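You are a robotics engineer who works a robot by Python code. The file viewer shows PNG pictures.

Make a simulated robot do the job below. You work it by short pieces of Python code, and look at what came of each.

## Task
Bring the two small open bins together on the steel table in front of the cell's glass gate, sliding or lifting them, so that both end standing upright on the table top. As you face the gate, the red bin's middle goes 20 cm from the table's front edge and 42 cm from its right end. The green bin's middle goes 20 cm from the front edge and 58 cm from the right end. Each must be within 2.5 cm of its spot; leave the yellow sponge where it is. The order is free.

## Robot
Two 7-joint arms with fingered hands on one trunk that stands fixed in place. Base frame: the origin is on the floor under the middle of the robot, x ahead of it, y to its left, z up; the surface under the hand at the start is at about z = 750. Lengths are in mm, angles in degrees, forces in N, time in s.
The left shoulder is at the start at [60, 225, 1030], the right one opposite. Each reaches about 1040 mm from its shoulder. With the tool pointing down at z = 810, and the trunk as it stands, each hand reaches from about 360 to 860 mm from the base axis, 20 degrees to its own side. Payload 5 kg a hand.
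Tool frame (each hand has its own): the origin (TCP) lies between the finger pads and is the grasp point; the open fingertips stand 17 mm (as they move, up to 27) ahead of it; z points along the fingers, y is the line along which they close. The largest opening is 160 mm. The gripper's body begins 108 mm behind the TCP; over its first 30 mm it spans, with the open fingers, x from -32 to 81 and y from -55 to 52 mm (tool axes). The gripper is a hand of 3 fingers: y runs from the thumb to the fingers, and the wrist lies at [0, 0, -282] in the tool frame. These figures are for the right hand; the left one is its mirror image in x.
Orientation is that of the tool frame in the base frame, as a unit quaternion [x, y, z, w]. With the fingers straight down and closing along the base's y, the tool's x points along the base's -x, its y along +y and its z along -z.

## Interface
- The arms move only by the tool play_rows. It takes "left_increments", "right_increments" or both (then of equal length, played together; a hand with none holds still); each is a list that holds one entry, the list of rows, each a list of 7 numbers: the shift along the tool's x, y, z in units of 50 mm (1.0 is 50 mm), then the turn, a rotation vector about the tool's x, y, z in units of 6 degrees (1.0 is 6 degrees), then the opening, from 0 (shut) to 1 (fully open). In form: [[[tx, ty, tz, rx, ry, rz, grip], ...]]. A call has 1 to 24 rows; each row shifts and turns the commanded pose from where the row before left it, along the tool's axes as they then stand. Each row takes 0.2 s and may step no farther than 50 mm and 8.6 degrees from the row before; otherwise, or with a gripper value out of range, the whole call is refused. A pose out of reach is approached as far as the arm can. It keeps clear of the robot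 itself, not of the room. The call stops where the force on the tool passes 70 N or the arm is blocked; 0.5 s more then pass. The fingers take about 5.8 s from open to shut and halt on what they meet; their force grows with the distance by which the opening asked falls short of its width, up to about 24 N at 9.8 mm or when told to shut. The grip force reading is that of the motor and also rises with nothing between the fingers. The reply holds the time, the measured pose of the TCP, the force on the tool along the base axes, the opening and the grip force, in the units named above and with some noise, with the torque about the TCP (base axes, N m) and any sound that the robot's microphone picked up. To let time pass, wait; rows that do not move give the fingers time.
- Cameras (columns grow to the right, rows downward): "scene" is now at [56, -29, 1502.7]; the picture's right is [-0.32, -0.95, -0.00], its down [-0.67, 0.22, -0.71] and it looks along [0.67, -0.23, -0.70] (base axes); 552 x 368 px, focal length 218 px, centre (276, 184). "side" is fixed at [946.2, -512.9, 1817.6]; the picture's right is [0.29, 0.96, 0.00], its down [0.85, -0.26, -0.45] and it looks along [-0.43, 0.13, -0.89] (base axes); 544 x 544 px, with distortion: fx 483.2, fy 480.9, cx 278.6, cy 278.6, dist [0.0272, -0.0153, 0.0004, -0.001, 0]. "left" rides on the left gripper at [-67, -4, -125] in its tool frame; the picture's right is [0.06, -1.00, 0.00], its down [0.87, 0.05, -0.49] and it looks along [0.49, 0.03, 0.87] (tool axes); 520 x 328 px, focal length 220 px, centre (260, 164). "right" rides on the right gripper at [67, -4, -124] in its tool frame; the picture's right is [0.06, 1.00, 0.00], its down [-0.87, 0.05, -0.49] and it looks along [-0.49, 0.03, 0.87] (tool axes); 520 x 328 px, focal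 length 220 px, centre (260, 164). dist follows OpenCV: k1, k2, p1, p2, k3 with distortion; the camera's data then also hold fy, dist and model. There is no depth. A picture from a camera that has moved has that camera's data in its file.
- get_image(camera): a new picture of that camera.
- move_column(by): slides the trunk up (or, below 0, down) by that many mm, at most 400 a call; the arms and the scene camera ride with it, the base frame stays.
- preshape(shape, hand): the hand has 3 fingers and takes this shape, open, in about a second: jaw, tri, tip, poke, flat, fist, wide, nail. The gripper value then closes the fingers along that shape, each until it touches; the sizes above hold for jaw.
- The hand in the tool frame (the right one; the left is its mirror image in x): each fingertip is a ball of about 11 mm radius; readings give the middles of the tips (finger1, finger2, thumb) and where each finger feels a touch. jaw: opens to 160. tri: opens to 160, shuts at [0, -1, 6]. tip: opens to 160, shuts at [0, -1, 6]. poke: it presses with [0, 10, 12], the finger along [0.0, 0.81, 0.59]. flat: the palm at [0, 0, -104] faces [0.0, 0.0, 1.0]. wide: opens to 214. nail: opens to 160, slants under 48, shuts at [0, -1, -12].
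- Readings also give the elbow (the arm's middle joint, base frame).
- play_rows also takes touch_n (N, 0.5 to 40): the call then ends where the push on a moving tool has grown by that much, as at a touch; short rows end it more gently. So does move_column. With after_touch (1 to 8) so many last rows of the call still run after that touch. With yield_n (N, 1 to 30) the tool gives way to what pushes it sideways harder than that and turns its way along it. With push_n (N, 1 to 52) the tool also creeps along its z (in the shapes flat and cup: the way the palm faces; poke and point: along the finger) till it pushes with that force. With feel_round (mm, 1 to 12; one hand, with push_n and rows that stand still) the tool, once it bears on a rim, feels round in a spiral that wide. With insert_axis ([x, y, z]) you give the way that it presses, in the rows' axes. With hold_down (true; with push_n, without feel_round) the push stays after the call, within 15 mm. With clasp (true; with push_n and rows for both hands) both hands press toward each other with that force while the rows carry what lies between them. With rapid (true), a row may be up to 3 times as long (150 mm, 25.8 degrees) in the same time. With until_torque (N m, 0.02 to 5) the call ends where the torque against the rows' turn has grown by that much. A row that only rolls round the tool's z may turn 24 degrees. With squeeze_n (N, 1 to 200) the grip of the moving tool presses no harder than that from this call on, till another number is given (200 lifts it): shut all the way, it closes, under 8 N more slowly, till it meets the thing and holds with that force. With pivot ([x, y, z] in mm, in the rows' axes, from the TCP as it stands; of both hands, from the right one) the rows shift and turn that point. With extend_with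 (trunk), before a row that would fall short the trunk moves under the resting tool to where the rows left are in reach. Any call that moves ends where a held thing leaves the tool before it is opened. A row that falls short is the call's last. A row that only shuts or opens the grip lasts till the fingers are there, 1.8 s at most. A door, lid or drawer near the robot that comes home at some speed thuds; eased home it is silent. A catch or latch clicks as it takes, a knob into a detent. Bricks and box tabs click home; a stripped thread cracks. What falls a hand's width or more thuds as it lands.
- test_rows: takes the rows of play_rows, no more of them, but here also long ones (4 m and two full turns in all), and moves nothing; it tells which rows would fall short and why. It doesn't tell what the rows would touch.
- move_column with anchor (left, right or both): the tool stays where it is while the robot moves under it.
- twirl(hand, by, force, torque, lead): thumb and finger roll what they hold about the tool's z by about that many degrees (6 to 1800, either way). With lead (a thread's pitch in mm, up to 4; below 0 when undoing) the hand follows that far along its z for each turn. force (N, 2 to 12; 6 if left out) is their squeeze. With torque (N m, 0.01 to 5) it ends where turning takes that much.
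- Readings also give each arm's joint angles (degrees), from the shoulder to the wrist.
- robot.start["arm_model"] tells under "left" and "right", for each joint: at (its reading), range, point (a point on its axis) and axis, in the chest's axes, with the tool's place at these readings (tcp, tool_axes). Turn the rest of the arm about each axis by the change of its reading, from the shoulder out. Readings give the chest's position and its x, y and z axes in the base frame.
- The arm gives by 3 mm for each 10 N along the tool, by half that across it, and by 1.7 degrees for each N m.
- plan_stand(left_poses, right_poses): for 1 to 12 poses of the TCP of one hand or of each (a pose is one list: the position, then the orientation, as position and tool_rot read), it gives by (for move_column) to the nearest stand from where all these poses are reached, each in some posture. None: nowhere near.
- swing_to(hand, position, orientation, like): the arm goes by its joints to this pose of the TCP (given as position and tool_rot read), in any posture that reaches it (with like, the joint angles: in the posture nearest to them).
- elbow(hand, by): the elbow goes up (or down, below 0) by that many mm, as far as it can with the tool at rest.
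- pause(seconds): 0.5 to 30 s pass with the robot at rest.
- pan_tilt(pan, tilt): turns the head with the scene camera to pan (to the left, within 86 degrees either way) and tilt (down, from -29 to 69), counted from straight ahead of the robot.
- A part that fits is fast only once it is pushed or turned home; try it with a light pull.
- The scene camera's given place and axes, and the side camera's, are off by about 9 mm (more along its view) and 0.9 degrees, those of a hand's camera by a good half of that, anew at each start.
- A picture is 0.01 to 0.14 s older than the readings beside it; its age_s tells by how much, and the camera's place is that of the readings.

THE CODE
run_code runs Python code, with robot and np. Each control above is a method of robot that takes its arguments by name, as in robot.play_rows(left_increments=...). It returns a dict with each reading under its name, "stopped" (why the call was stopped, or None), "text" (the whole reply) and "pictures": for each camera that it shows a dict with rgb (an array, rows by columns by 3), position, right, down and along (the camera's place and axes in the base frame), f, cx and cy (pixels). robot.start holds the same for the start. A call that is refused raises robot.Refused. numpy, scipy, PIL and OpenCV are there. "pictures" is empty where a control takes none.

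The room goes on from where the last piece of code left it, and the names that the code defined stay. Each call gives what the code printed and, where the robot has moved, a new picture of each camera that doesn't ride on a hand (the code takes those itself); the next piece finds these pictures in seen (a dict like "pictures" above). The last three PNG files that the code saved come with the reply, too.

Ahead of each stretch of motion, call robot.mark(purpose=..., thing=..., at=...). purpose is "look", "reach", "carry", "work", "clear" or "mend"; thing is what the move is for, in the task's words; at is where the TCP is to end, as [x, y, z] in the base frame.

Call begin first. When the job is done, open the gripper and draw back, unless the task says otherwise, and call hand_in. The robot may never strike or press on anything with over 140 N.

Request:
begin()

```text
The code runs in /workdir/runs/start0.
clock: 0.0
left_position: [613.8, -4.1, 1015.8]
left_tool_rot: [0.0, 1.0, 0.0, 0.0]
left_contact_force: [0.7, 0.2, 0.2]
left_wrist_torque: [0.02, 0.01, 0.02]
left_grip_width: 160.1
left_finger_force: 0.0
left_shape: jaw
left_fingertips: [[-15.6, 90.8, 6.6], [14.7, 90.6, 6.3], [-0.1, -92.1, 4.8]]
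left_joint angles: [-35.0, 41.5, -10.6, 72.3, -38.1, 90.7, 93.3]
left_elbow: [305.5, 165.7, 1342.6]
right_position: [166.0, -545.7, 1049.2]
right_tool_rot: [0.0, 1.0, -0.001, 0.0]
right_contact_force: [-0.8, -0.3, -0.7]
right_wrist_torque: [0.02, 0.01, -0.05]
right_grip_width: 159.8
right_finger_force: 0.0
right_shape: jaw
right_fingertips: [[15.2, 89.9, 7.4], [-14.9, 90.3, 6.3], [0.1, -91.9, 5.4]]
right_joint angles: [2.1, -33.5, -31.8, 118.9, -63.9, 96.7, -147.6]
right_elbow: [-133.6, -360.3, 1355.1]
trunk travel left (down, up): [-418.0, 172.0]
chest position: [0.2, 0.6, 1030.4]
chest axes: [[1.0, 0.0002, 0.0], [-0.0002, 1.0, 0.0001], [0.0, -0.0001, 1.0]]
head pan, tilt: [-18.6, 44.8]
at 0 s; pictures: scene, side
```

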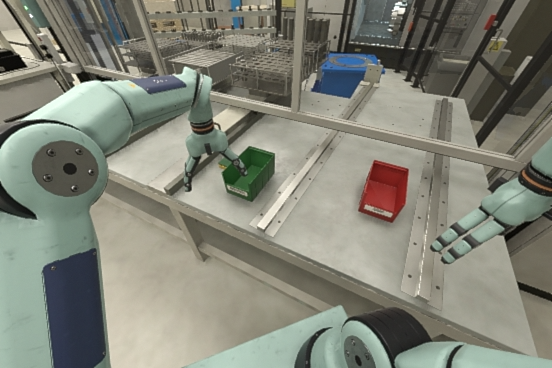

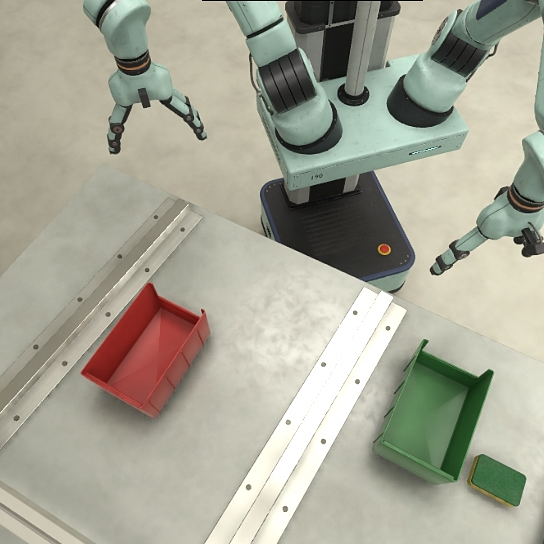

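```python
import cv2
from PIL import Image
S=robot.start
print(S.keys())
P=S['pictures']
for k,v in P.items():
    print(k,{a:b for a,b in v.items() if a!='rgb'})
def up(p,name,s=3,box=None):
    im=Image.fromarray(p['rgb'])
    if box: im=im.crop(box)
    im.resize((im.width*s,im.height*s),Image.LANCZOS).save(name)
up(P['scene'],'scene.png',3)
up(P['side'],'side.png',3)
print(S['arm_model'])
```

```text
dict_keys(['stopped', 'text', 'clock', 'left_position', 'left_tool_rot', 'left_contact_force', 'left_wrist_torque', 'left_grip_width', 'left_finger_force', 'left_shape', 'left_fingertips', 'left_joint angles', 'left_elbow', 'right_position', 'right_tool_rot', 'right_contact_force', 'right_wrist_torque', 'right_grip_width', 'right_finger_force', 'right_shape', 'right_fingertips', 'right_joint angles', 'right_elbow', 'trunk travel left (down, up)', 'chest position', 'chest axes', 'head pan, tilt', 'pictures', 'arm_model'])
scene {'position': array([  56. ,  -29. , 1502.7]), 'right': array([-3.180e-01, -9.481e-01, -1.000e-04]), 'down': array([-0.6681,  0.2242, -0.7095]), 'along': array([ 0.6727, -0.2256, -0.7047]), 'f': 217.5, 'cx': 276.0, 'cy': 184.0, 'age_s': 0.119}
right {'position': array([  98.9, -550.7, 1174.1]), 'right': array([-6.290e-02,  9.981e-01, -2.000e-04]), 'down': array([0.8694, 0.0549, 0.491 ]), 'along': array([ 0.49  ,  0.0307, -0.8712]), 'f': 219.6, 'cx': 260.0, 'cy': 164.0, 'age_s': 0.108}
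left {'position': array([ 681.5,   -8.5, 1138.6]), 'right': array([-6.100e-02, -9.981e-01,  9.000e-04]), 'down': array([-0.8689,  0.0536,  0.4921]), 'along': array([-0.4913,  0.0292, -0.8705]), 'f': 219.6, 'cx': 260.0, 'cy': 164.0, 'age_s': 0.117}
side {'position': array([ 946.2, -512.9, 1817.6]), 'right': array([0.2905, 0.9569, 0.    ]), 'down': array([ 0.8531, -0.259 , -0.4528]), 'along': array([-0.4333,  0.1316, -0.8916]), 'f': 483.2, 'cx': 278.6, 'cy': 278.6, 'fy': 480.9, 'dist': array([ 0.0272, -0.0153,  0.0004, -0.001 ,  0.    ]), 'model': 'radial', 'age_s': 0.114}
{'left': {'at': [-35.04, 41.46, -10.61, 72.34, -38.06, 90.73, 93.25], 'range': [[-129.0, 129.0], [-84.0, 118.0], [-147.0, 147.0], [2.0, 147.0], [-164.0, 164.0], [-164.0, 164.0], [-172.0, 172.0]], 'point': [[60.0, 166.4, -160.4], [60.0, 224.9, 0.1], [125.3, 212.9, 100.6], [305.3, 166.1, 315.0], [412.0, 113.0, 324.9], [613.7, -3.9, 267.2], [613.7, -4.0, 197.2]], 'axis': [[0.0, 0.343, 0.9393], [0.5742, 0.769, -0.2808], [-0.5421, 0.1001, -0.8344], [0.4515, 0.8721, -0.1887], [-0.8398, 0.4868, 0.2404], [0.0487, 0.8647, 0.4999], [-0.0001, 0.0003, 1.0]], 'slides': [False, False, False, False, False, False, False], 'tcp': [613.8, -4.0, -14.6], 'tool_axes': [[-1.0, -0.0004, -0.0001], [-0.0004, 1.0, -0.0003], [0.0001, -0.0003, -1.0]]}, 'right': {'at': [2.1, -33.53, -31.83, 118.92, -63.9, 96.74, -147.58], 'range': [[-129.0, 129.0], [-84.0, 118.0], [-147.0, 147.0], [2.0, 147.0], [-164.0, 164.0], [-164.0, 164.0], [-172.0, 172.0]], 'point': [[60.0, -166.2, -160.3], [60.0, -224.7, 0.1], [-6.6, -256.8, 95.3], [-135.0, -358.3, 327.2], [-42.5, -433.0, 340.5], [166.4, -545.1, 301.6], [166.4, -545.1, 231.6]], 'axis': [[0.0, 0.3428, -0.9394], [0.0366, 0.9388, 0.3426], [-0.552, -0.2668, 0.79], [0.4705, 0.6826, 0.5592], [0.8695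, -0.4666, -0.162], [0.7311, 0.4641, -0.5002], [0.0001, -0.0001, -1.0]], 'slides': [False, False, False, False, False, False, False], 'tcp': [166.4, -545.1, 19.9], 'tool_axes': [[-1.0, 0.0002, -0.0001], [0.0002, 1.0, -0.0001], [0.0001, -0.0001, -1.0]]}}
at 0 s; pictures: scene.png, side.png
```

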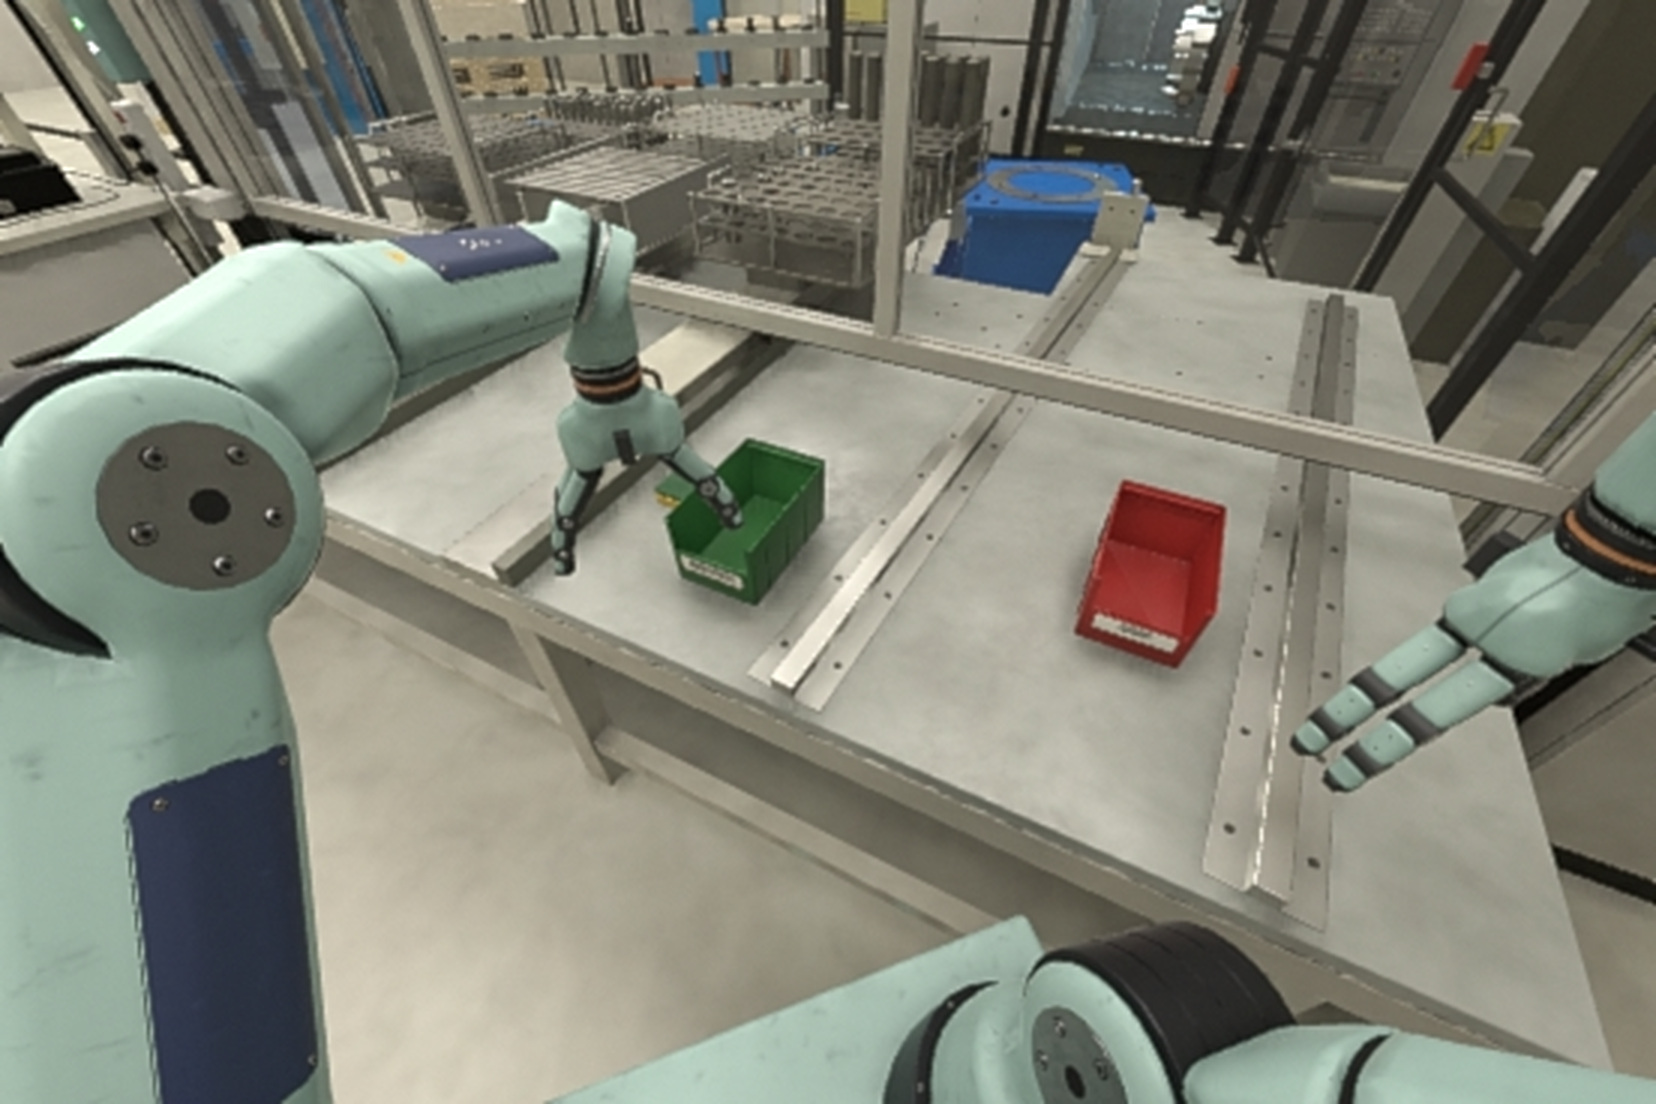

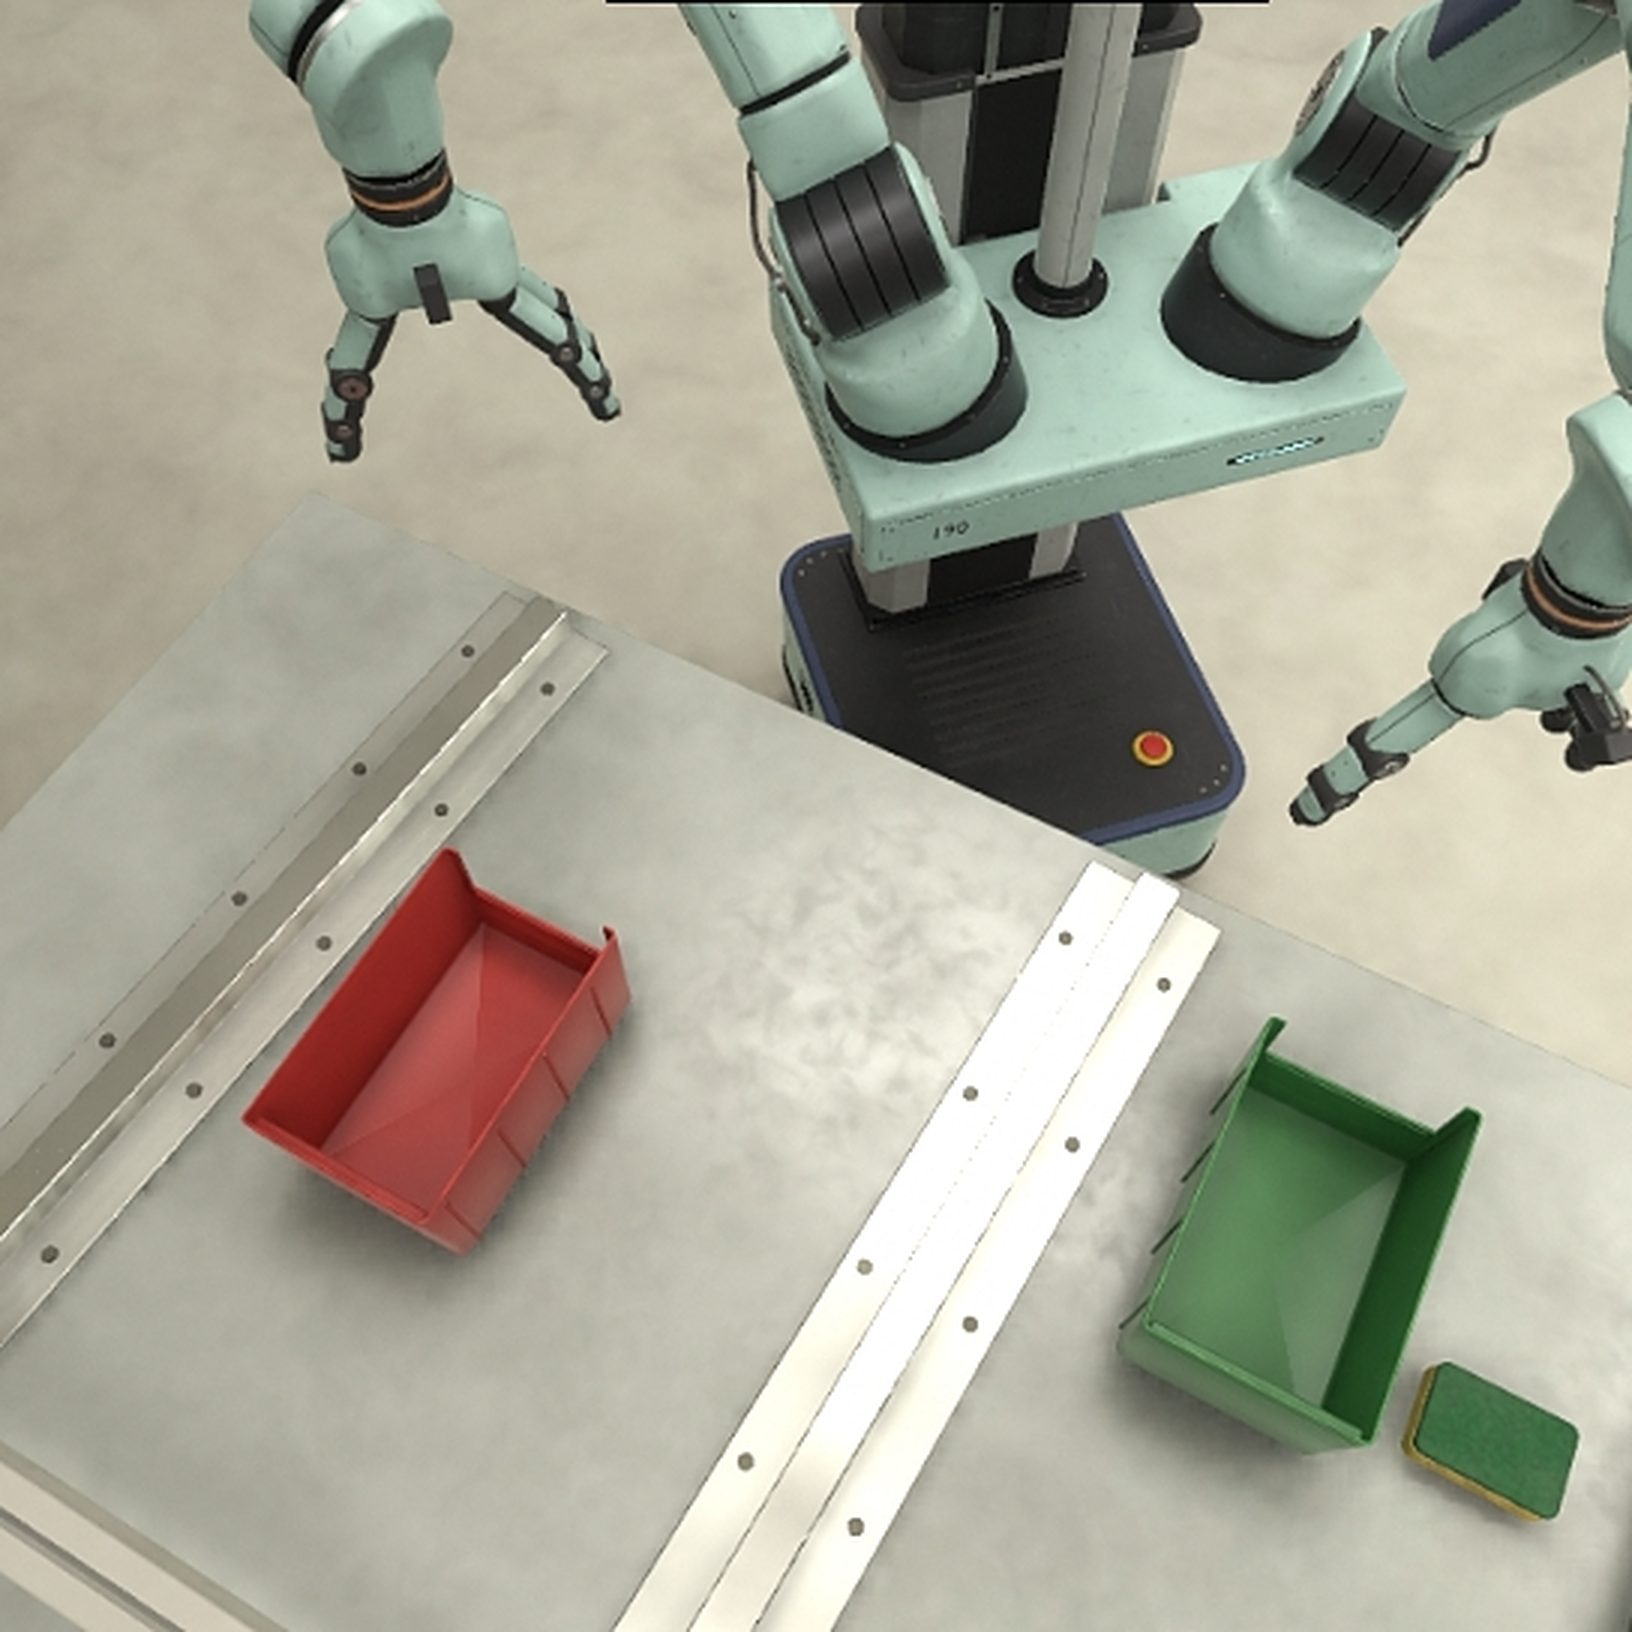

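```python
up(P['left'],'left.png',3)
up(P['right'],'right.png',3)
```

```text
at 0 s; pictures: left.png, right.png
```

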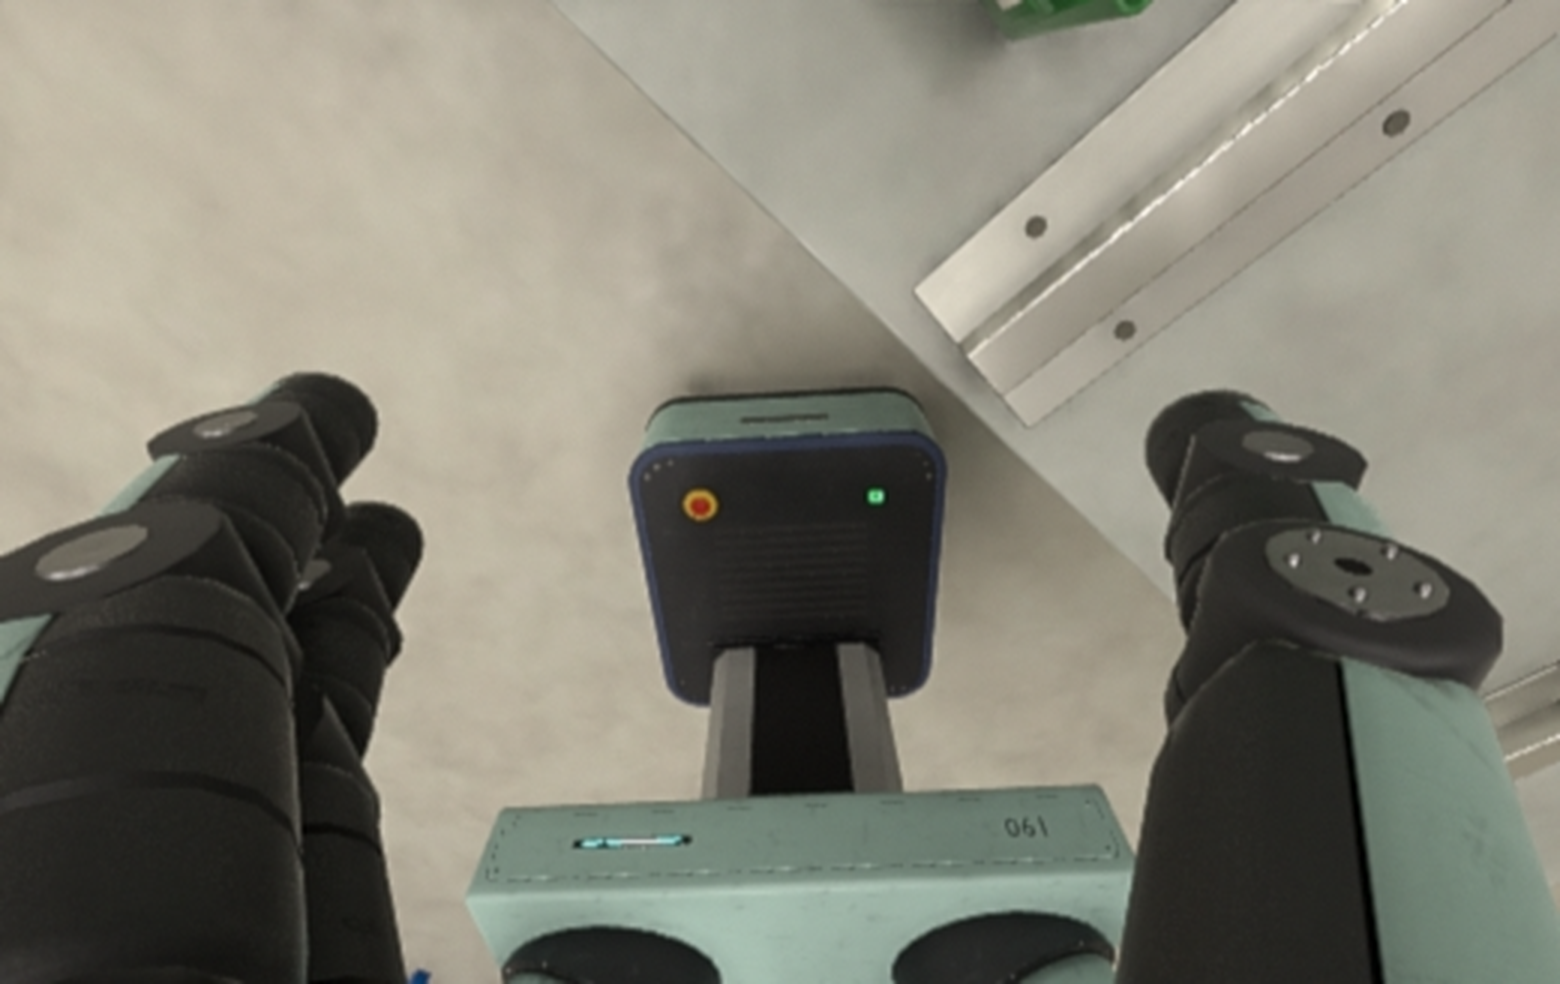

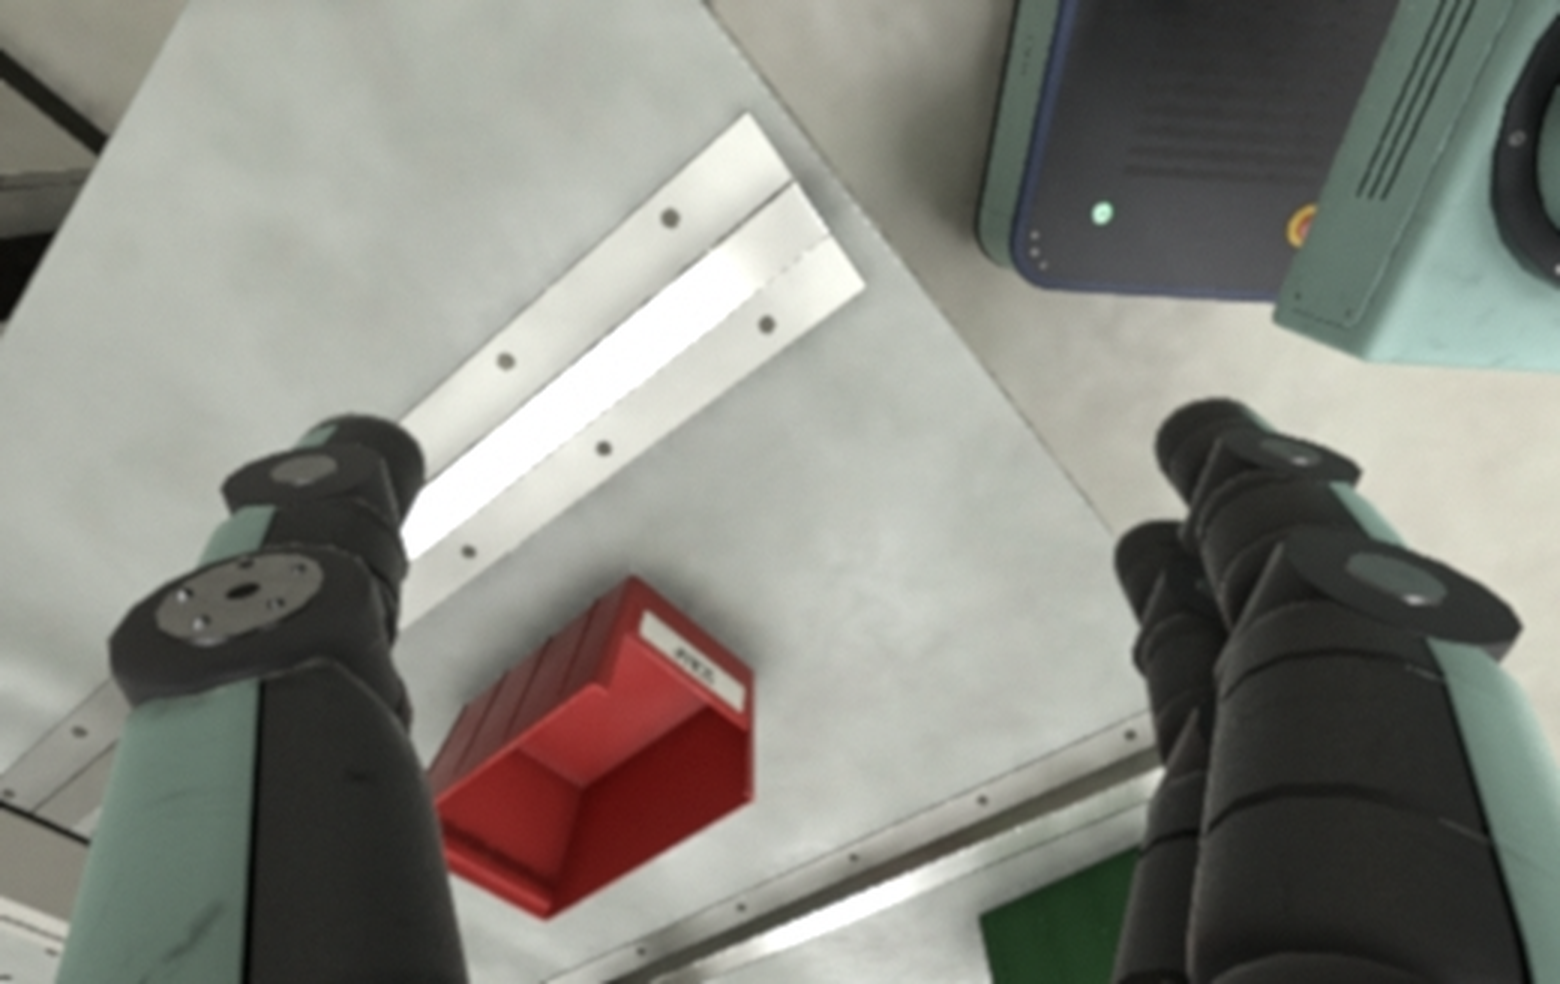

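```python
from scipy.spatial.transform import Rotation as Rot
from scipy.optimize import least_squares
from scipy import ndimage as ndi
obs={
'side':dict(Ro1=(468,651),Ro2=(360,769),Ro3=(240,899),Ro4=(107,1041),Ri1=(547,689),Ri2=(441,810),Ri3=(324,943),Ri4=(194,1090),Ri5=(50,1254),
 Mi1=(1065,938),Mi2=(970,1094),Mi3=(864,1267),Mi4=(745,1461),Mo1=(1163,985),Mo2=(1072,1144),Mo3=(970,1324),Mo4=(855,1526)),
'scene':dict(Ro1=(1314,862),Ro3=(1327,675),Ro4=(1331,606),Ri1=(1230,828),Ri2=(1245,731),Ri3=(1258,653),Ri4=(1268,589),Ri5=(1277,534),
 Mi1=(837,665),Mi2=(887,595),Mi3=(930,537),Mi4=(964,488),Mo1=(785,643),Mo2=(838,577),Mo3=(883,522),Mo4=(922,475)),
'right':dict(Ro1=(670,217),Ro2=(505,361),Ri1=(766,324),Ri2=(603,448),Ri3=(468,551),Mi1=(1130,735),Mi2=(982,800),Mi3=(853,857),Mi4=(741,907)),
'left':dict(Mo1=(1035,226),Mi1=(1125,329),Mi2=(1396,123))}
def blob(p,uv,r=3.5):
    g=p['rgb'].astype(float).mean(2)
    u,v=uv
    for _ in range(3):
        yy,xx=np.mgrid[0:g.shape[0],0:g.shape[1]]
        d=np.hypot(xx+.5-u,yy+.5-v)
        ring=(d>r)&(d<r+1.5); m=d<=r
        bg=np.median(g[ring]); w=np.clip(bg-g-0.2*(bg-g[m].min()),0,None)*m
        u=((xx+.5)*w).sum()/w.sum(); v=((yy+.5)*w).sum()/w.sum()
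    return np.array([u,v])
O={}
for c in obs:
    O[c]={}
    for n,uv in obs[c].items():
        r={'side':3.5,'scene':2.3,'right':4 if n[0]=='R' else 2.5,'left':5.5}[c]
        b=blob(P[c],np.array(uv)/3,r); O[c][n]=b
        if np.linalg.norm(b-np.array(uv)/3)>0.6: print(c,n,b-np.array(uv)/3)
def camR(p): 
    M=np.array([p['right'],p['down'],p['along']]).T
    return Rot.from_matrix(M).as_matrix()
def cam(p,d=None):
    R=camR(p); t=np.array(p['position'],float)
    if d is not None:
        t=t+R@d[:3]; R=R@Rot.from_rotvec(np.radians(d[3:6])).as_matrix()
    return dict(R=R,t=t,K=np.array([[p['f'],0,p['cx']],[0,p.get('fy',p['f']),p['cy']],[0,0,1.]]),dist=np.array(p.get('dist',np.zeros(5)),float))
def proj(c,X):
    X=np.atleast_2d(X).astype(float); Xc=(X-c['t'])@c['R']
    x=Xc[:,0]/Xc[:,2]; y=Xc[:,1]/Xc[:,2]; k1,k2,p1,p2,k3=c['dist']; r2=x*x+y*y
    s=1+k1*r2+k2*r2**2+k3*r2**3
    xd=x*s+2*p1*x*y+p2*(r2+2*x*x); yd=y*s+p1*(r2+2*y*y)+2*p2*x*y
    return np.c_[c['K'][0,0]*xd+c['K'][0,2],c['K'][1,1]*yd+c['K'][1,2]]
def ray(c,uv):
    n=cv2.undistortPoints(np.array(uv,float).reshape(-1,1,2),c['K'],c['dist']).reshape(-1,2)
    return np.c_[n,np.ones(len(n))]@c['R'].T
def onz(c,uv,z):
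    r=ray(c,uv); return c['t']+r*((z-c['t'][2])/r[:,2])[:,None]
for n in ['Ro1','Ri1','Ri3','Mi1','Mi2','Mo1','Mi4']:
    print(n,{c:onz(cam(P[c]),O[c][n],755)[0,:2].round(1).tolist() for c in O if n in O[c]})
names=sorted({n for c in O for n in O[c]}); cams=list(O)
def res(x):
    D=x[:24].reshape(4,6); z=x[24]; XY=x[25:].reshape(-1,2); r=[]
    for i,c in enumerate(cams):
        C=cam(P[c],D[i])
        ns=list(O[c]); X=np.array([[*XY[names.index(n)],z] for n in ns])
        r+=list(((proj(C,X)-np.array([O[c][n] for n in ns]))/0.25).ravel())
        k=1 if c in('side','scene') else .55
        r+=list(D[i]/(k*np.array([5,5,8,.52,.52,.52])))
    r.append((z-755)/10)
    return np.array(r)
x0=np.r_[np.zeros(24),755,np.array([onz(cam(P['side']),O['side'][n],755)[0,:2] for n in names]).ravel()]
sol=least_squares(res,x0)
D=dict(zip(cams,sol.x[:24].reshape(4,6)));print({k:v.round(2) for k,v in D.items()},sol.x[24],sol.cost)
cov=np.linalg.inv(sol.jac.T@sol.jac); print(np.sqrt(np.diag(cov))[24:31])
B=dict(zip(names,sol.x[25:].reshape(-1,2)))
for n in B: print(n,B[n].round(1))
```

```text
right Mi3 [0.54602324 0.88159071]
Ro1 {'side': [161.9, -611.9], 'scene': [140.5, -619.7], 'right': [153.3, -612.4]}
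Ri1 {'side': [220.5, -553.1], 'scene': [199.9, -559.9], 'right': [212.8, -552.0]}
Ri3 {'side': [404.1, -770.0], 'scene': [385.4, -777.2], 'right': [402.7, -771.7]}
Mi1 {'side': [570.4, -208.4], 'scene': [553.9, -210.1], 'right': [571.9, -196.9], 'left': [561.5, -204.6]}
Mi2 {'side': [668.8, -322.5], 'scene': [651.8, -325.1], 'right': [673.1, -312.7], 'left': [660.8, -321.3]}
Mo1 {'side': [629.5, -149.0], 'scene': [613.4, -150.9], 'left': [622.1, -145.0]}
Mi4 {'side': [865.0, -551.3], 'scene': [846.5, -553.5], 'right': [877.4, -545.3]}
{'side': array([ 2.05, -0.58, -6.47,  0.44, -0.13, -0.04]), 'scene': array([-3.12,  1.7 ,  0.87,  0.55, -0.28,  0.02]), 'right': array([ 0.16, -0.22,  0.77,  0.37, -0.18,  0.19]), 'left': array([ 1.7 ,  0.11,  0.73, -0.08,  0.15, -0.2 ])} 758.1819347298856 8.02358570083783
[3.10875821 2.31305059 2.06407624 2.48831501 2.15494548 2.7456007
 2.33875476]
Mi1 [ 562.4 -205.3]
Mi2 [ 661.3 -320.2]
Mi3 [ 760.8 -434.8]
Mi4 [ 859.2 -549.6]
Mo1 [ 622.  -145.8]
Mo2 [ 720.3 -260.6]
Mo3 [ 819.5 -375.6]
Mo4 [ 918.6 -490.2]
Ri1 [ 209. -553.]
Ri2 [ 302.2 -661.9]
Ri3 [ 395.3 -770.7]
Ri4 [ 488.7 -879.8]
Ri5 [ 582.1 -988.9]
Ro1 [ 150.  -612.4]
Ro2 [ 242.9 -720.8]
Ro3 [ 336.5 -830.5]
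Ro4 [ 429.5 -939.2]
at 0 s; pictures: none, as the robot has not moved
```

```python
C={c:cam(P[c],D[c]) for c in cams}
def edgepts(p,a,b,n=25,w=4):
    g=p['rgb'].astype(float); a=np.array(a)/3; b=np.array(b)/3
    d=(b-a)/np.linalg.norm(b-a); nn=np.array([-d[1],d[0]]); out=[]
    ss=np.arange(-w,w+.01,.25)
    for t in np.linspace(0,1,n):
        q=a+(b-a)*t; prof=0
        for e in np.arange(-2,2.1,1):
            pts=q+e*d+ss[:,None]*nn
            prof=prof+np.array([ndi.map_coordinates(g[...,k],[pts[:,1]-.5,pts[:,0]-.5],order=1,mode='nearest') for k in range(3)]).T
        gr=np.linalg.norm(ndi.gaussian_filter1d(prof,2,axis=0,order=1),axis=1)
        out.append(q+ss[gr.argmax()]*nn)
    return np.array(out)
E={'front':[('side',(330,498),(490,576)),('side',(640,646),(1080,842)),('side',(1230,908),(1620,1084)),('right',(712,15),(1105,522)),('left',(560,12),(1160,592)),('scene',(340,515),(740,685)),('scene',(850,730),(1570,1050))],
'right':[('side',(305,502),(8,825)),('right',(185,10),(10,320)),('scene',(1515,720),(1605,1045)),('scene',(1396,305),(1430,425))]}
ZT=752
EP={}
for e in E:
    for c,a,b in E[e]:
        pts=edgepts(P[c],a,b); X=onz(C[c],pts,ZT)[:,:2]
        m=X.mean(0); u,s,vt=np.linalg.svd(X-m); d=vt[0]*np.sign(vt[0][0])
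        EP.setdefault(e,[]).append((c,X))
        print(e,c,m.round(1),'ang',np.degrees(np.arctan2(d[1],d[0])).round(2),'rms',(s[1]/5).round(2),X[0].round(),X[-1].round())
def top(p,c,z,x0=-100,x1=1200,y0=-1200,y1=300,s=1.5):
    xs=np.arange(x1,x0,-s); ys=np.arange(y1,y0,-s)
    X,Y=np.meshgrid(xs,ys,indexing='ij'); uv=proj(c,np.c_[X.ravel(),Y.ravel(),np.full(X.size,z)]).reshape(*X.shape,2).astype(np.float32)
    return cv2.remap(p['rgb'],uv[...,0]-.5,uv[...,1]-.5,cv2.INTER_CUBIC)
Image.fromarray(top(P['side'],C['side'],ZT)).save('t1.png')
Image.fromarray(top(P['scene'],C['scene'],ZT)).save('t2.png')
```

```text
front side [ 5.000e-01 -6.405e+02] ang 46.04 rms 1.59 [ -63. -707.] [  63. -575.]
front side [ 332.6 -306.8] ang 45.23 rms 0.34 [ 179. -462.] [ 480. -159.]
front side [685.   47.9] ang 44.81 rms 0.82 [571. -65.] [795. 155.]
front right [ 181.2 -459.2] ang 45.04 rms 0.31 [  51. -590.] [ 346. -295.]
front left [572.5 -66.3] ang 44.65 rms 0.57 [731.  91.] [ 363. -274.]
front scene [839.9 200.5] ang 44.95 rms 3.6 [1154.  516.] [572. -66.]
front scene [ 173.7 -465.5] ang 45.13 rms 0.39 [ 457. -180.] [ -56. -696.]
right side [  74.9 -874.2] ang -45.08 rms 1.09 [ -70. -730.] [  208. -1008.]
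right right [ 144.3 -944.8] ang -45.33 rms 0.19 [  64. -864.] [  236. -1037.]
right scene [  59.  -860.6] ang -45.03 rms 0.35 [  207. -1010.] [ -61. -741.]
right scene [  954.5 -1751.6] ang -44.84 rms 0.96 [ 1200. -1994.] [  748. -1548.]
at 0 s; pictures: t1.png, t2.png
```

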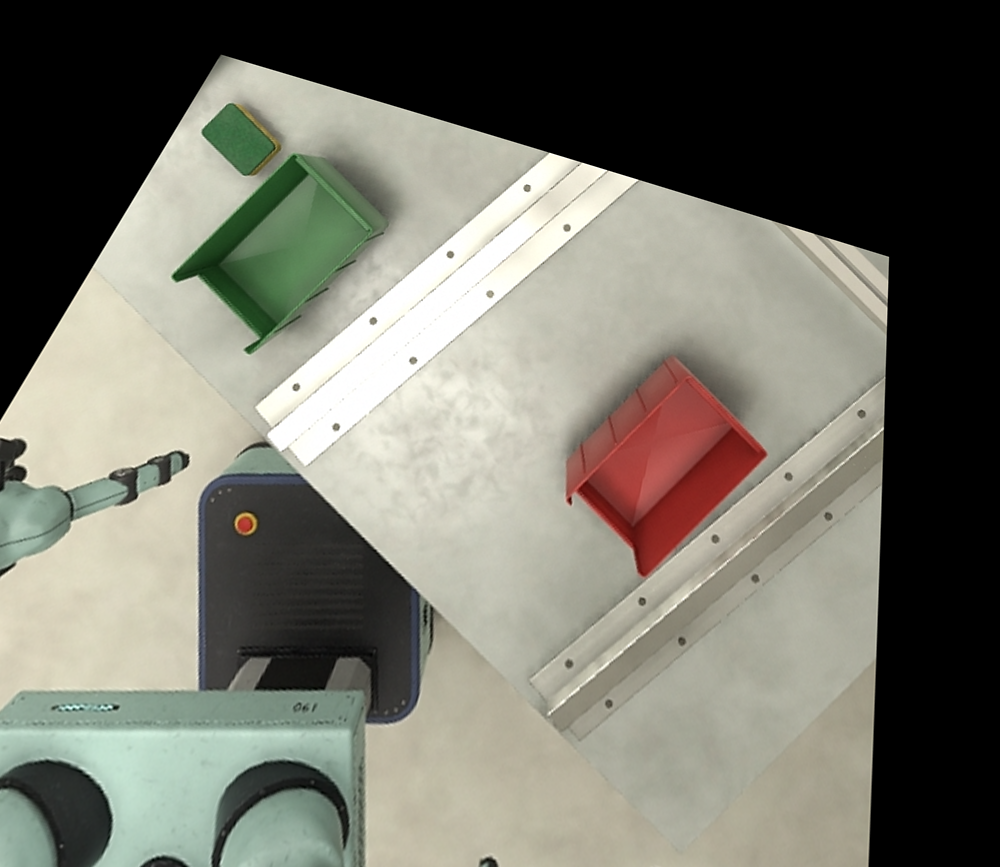

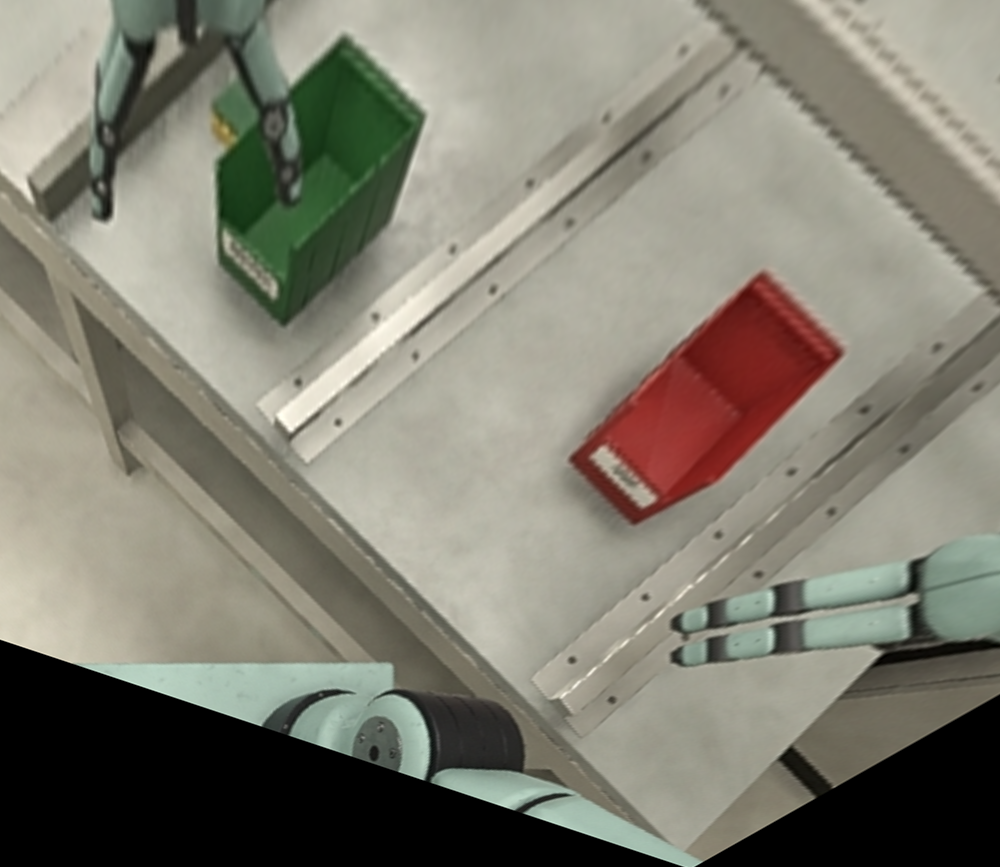

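```python
def zoom(p,box,s=8):
    im=Image.fromarray(p['rgb']).crop(box); im=im.resize((im.width*s,im.height*s),Image.BICUBIC)
    a=np.array(im).astype(float); a=(255*(a/255)**0.75).astype(np.uint8).copy()
    for x in range((box[0]//10+1)*10,box[2],10):
        cv2.line(a,((x-box[0])*s,0),((x-box[0])*s,8),(0,0,255),1); cv2.putText(a,str(x),((x-box[0])*s-12,20),0,.4,(0,0,255),1)
    for y in range((box[1]//10+1)*10,box[3],10):
        cv2.line(a,(0,(y-box[1])*s),(8,(y-box[1])*s),(0,0,255),1); cv2.putText(a,str(y),(10,(y-box[1])*s+4),0,.4,(0,0,255),1)
    return a
Image.fromarray(np.hstack([zoom(P['side'],(70,270,220,430),6),zoom(P['side'],(360,330,510,490),6)])).save('a.png')
Image.fromarray(np.hstack([zoom(P['scene'],(345,150,425,230),10),zoom(P['scene'],(205,135,285,215),10)])).save('b.png')
Image.fromarray(zoom(P['right'],(130,180,270,320),6)).save('c.png')
```

```text
at 0 s; pictures: a.png, b.png, c.png
```

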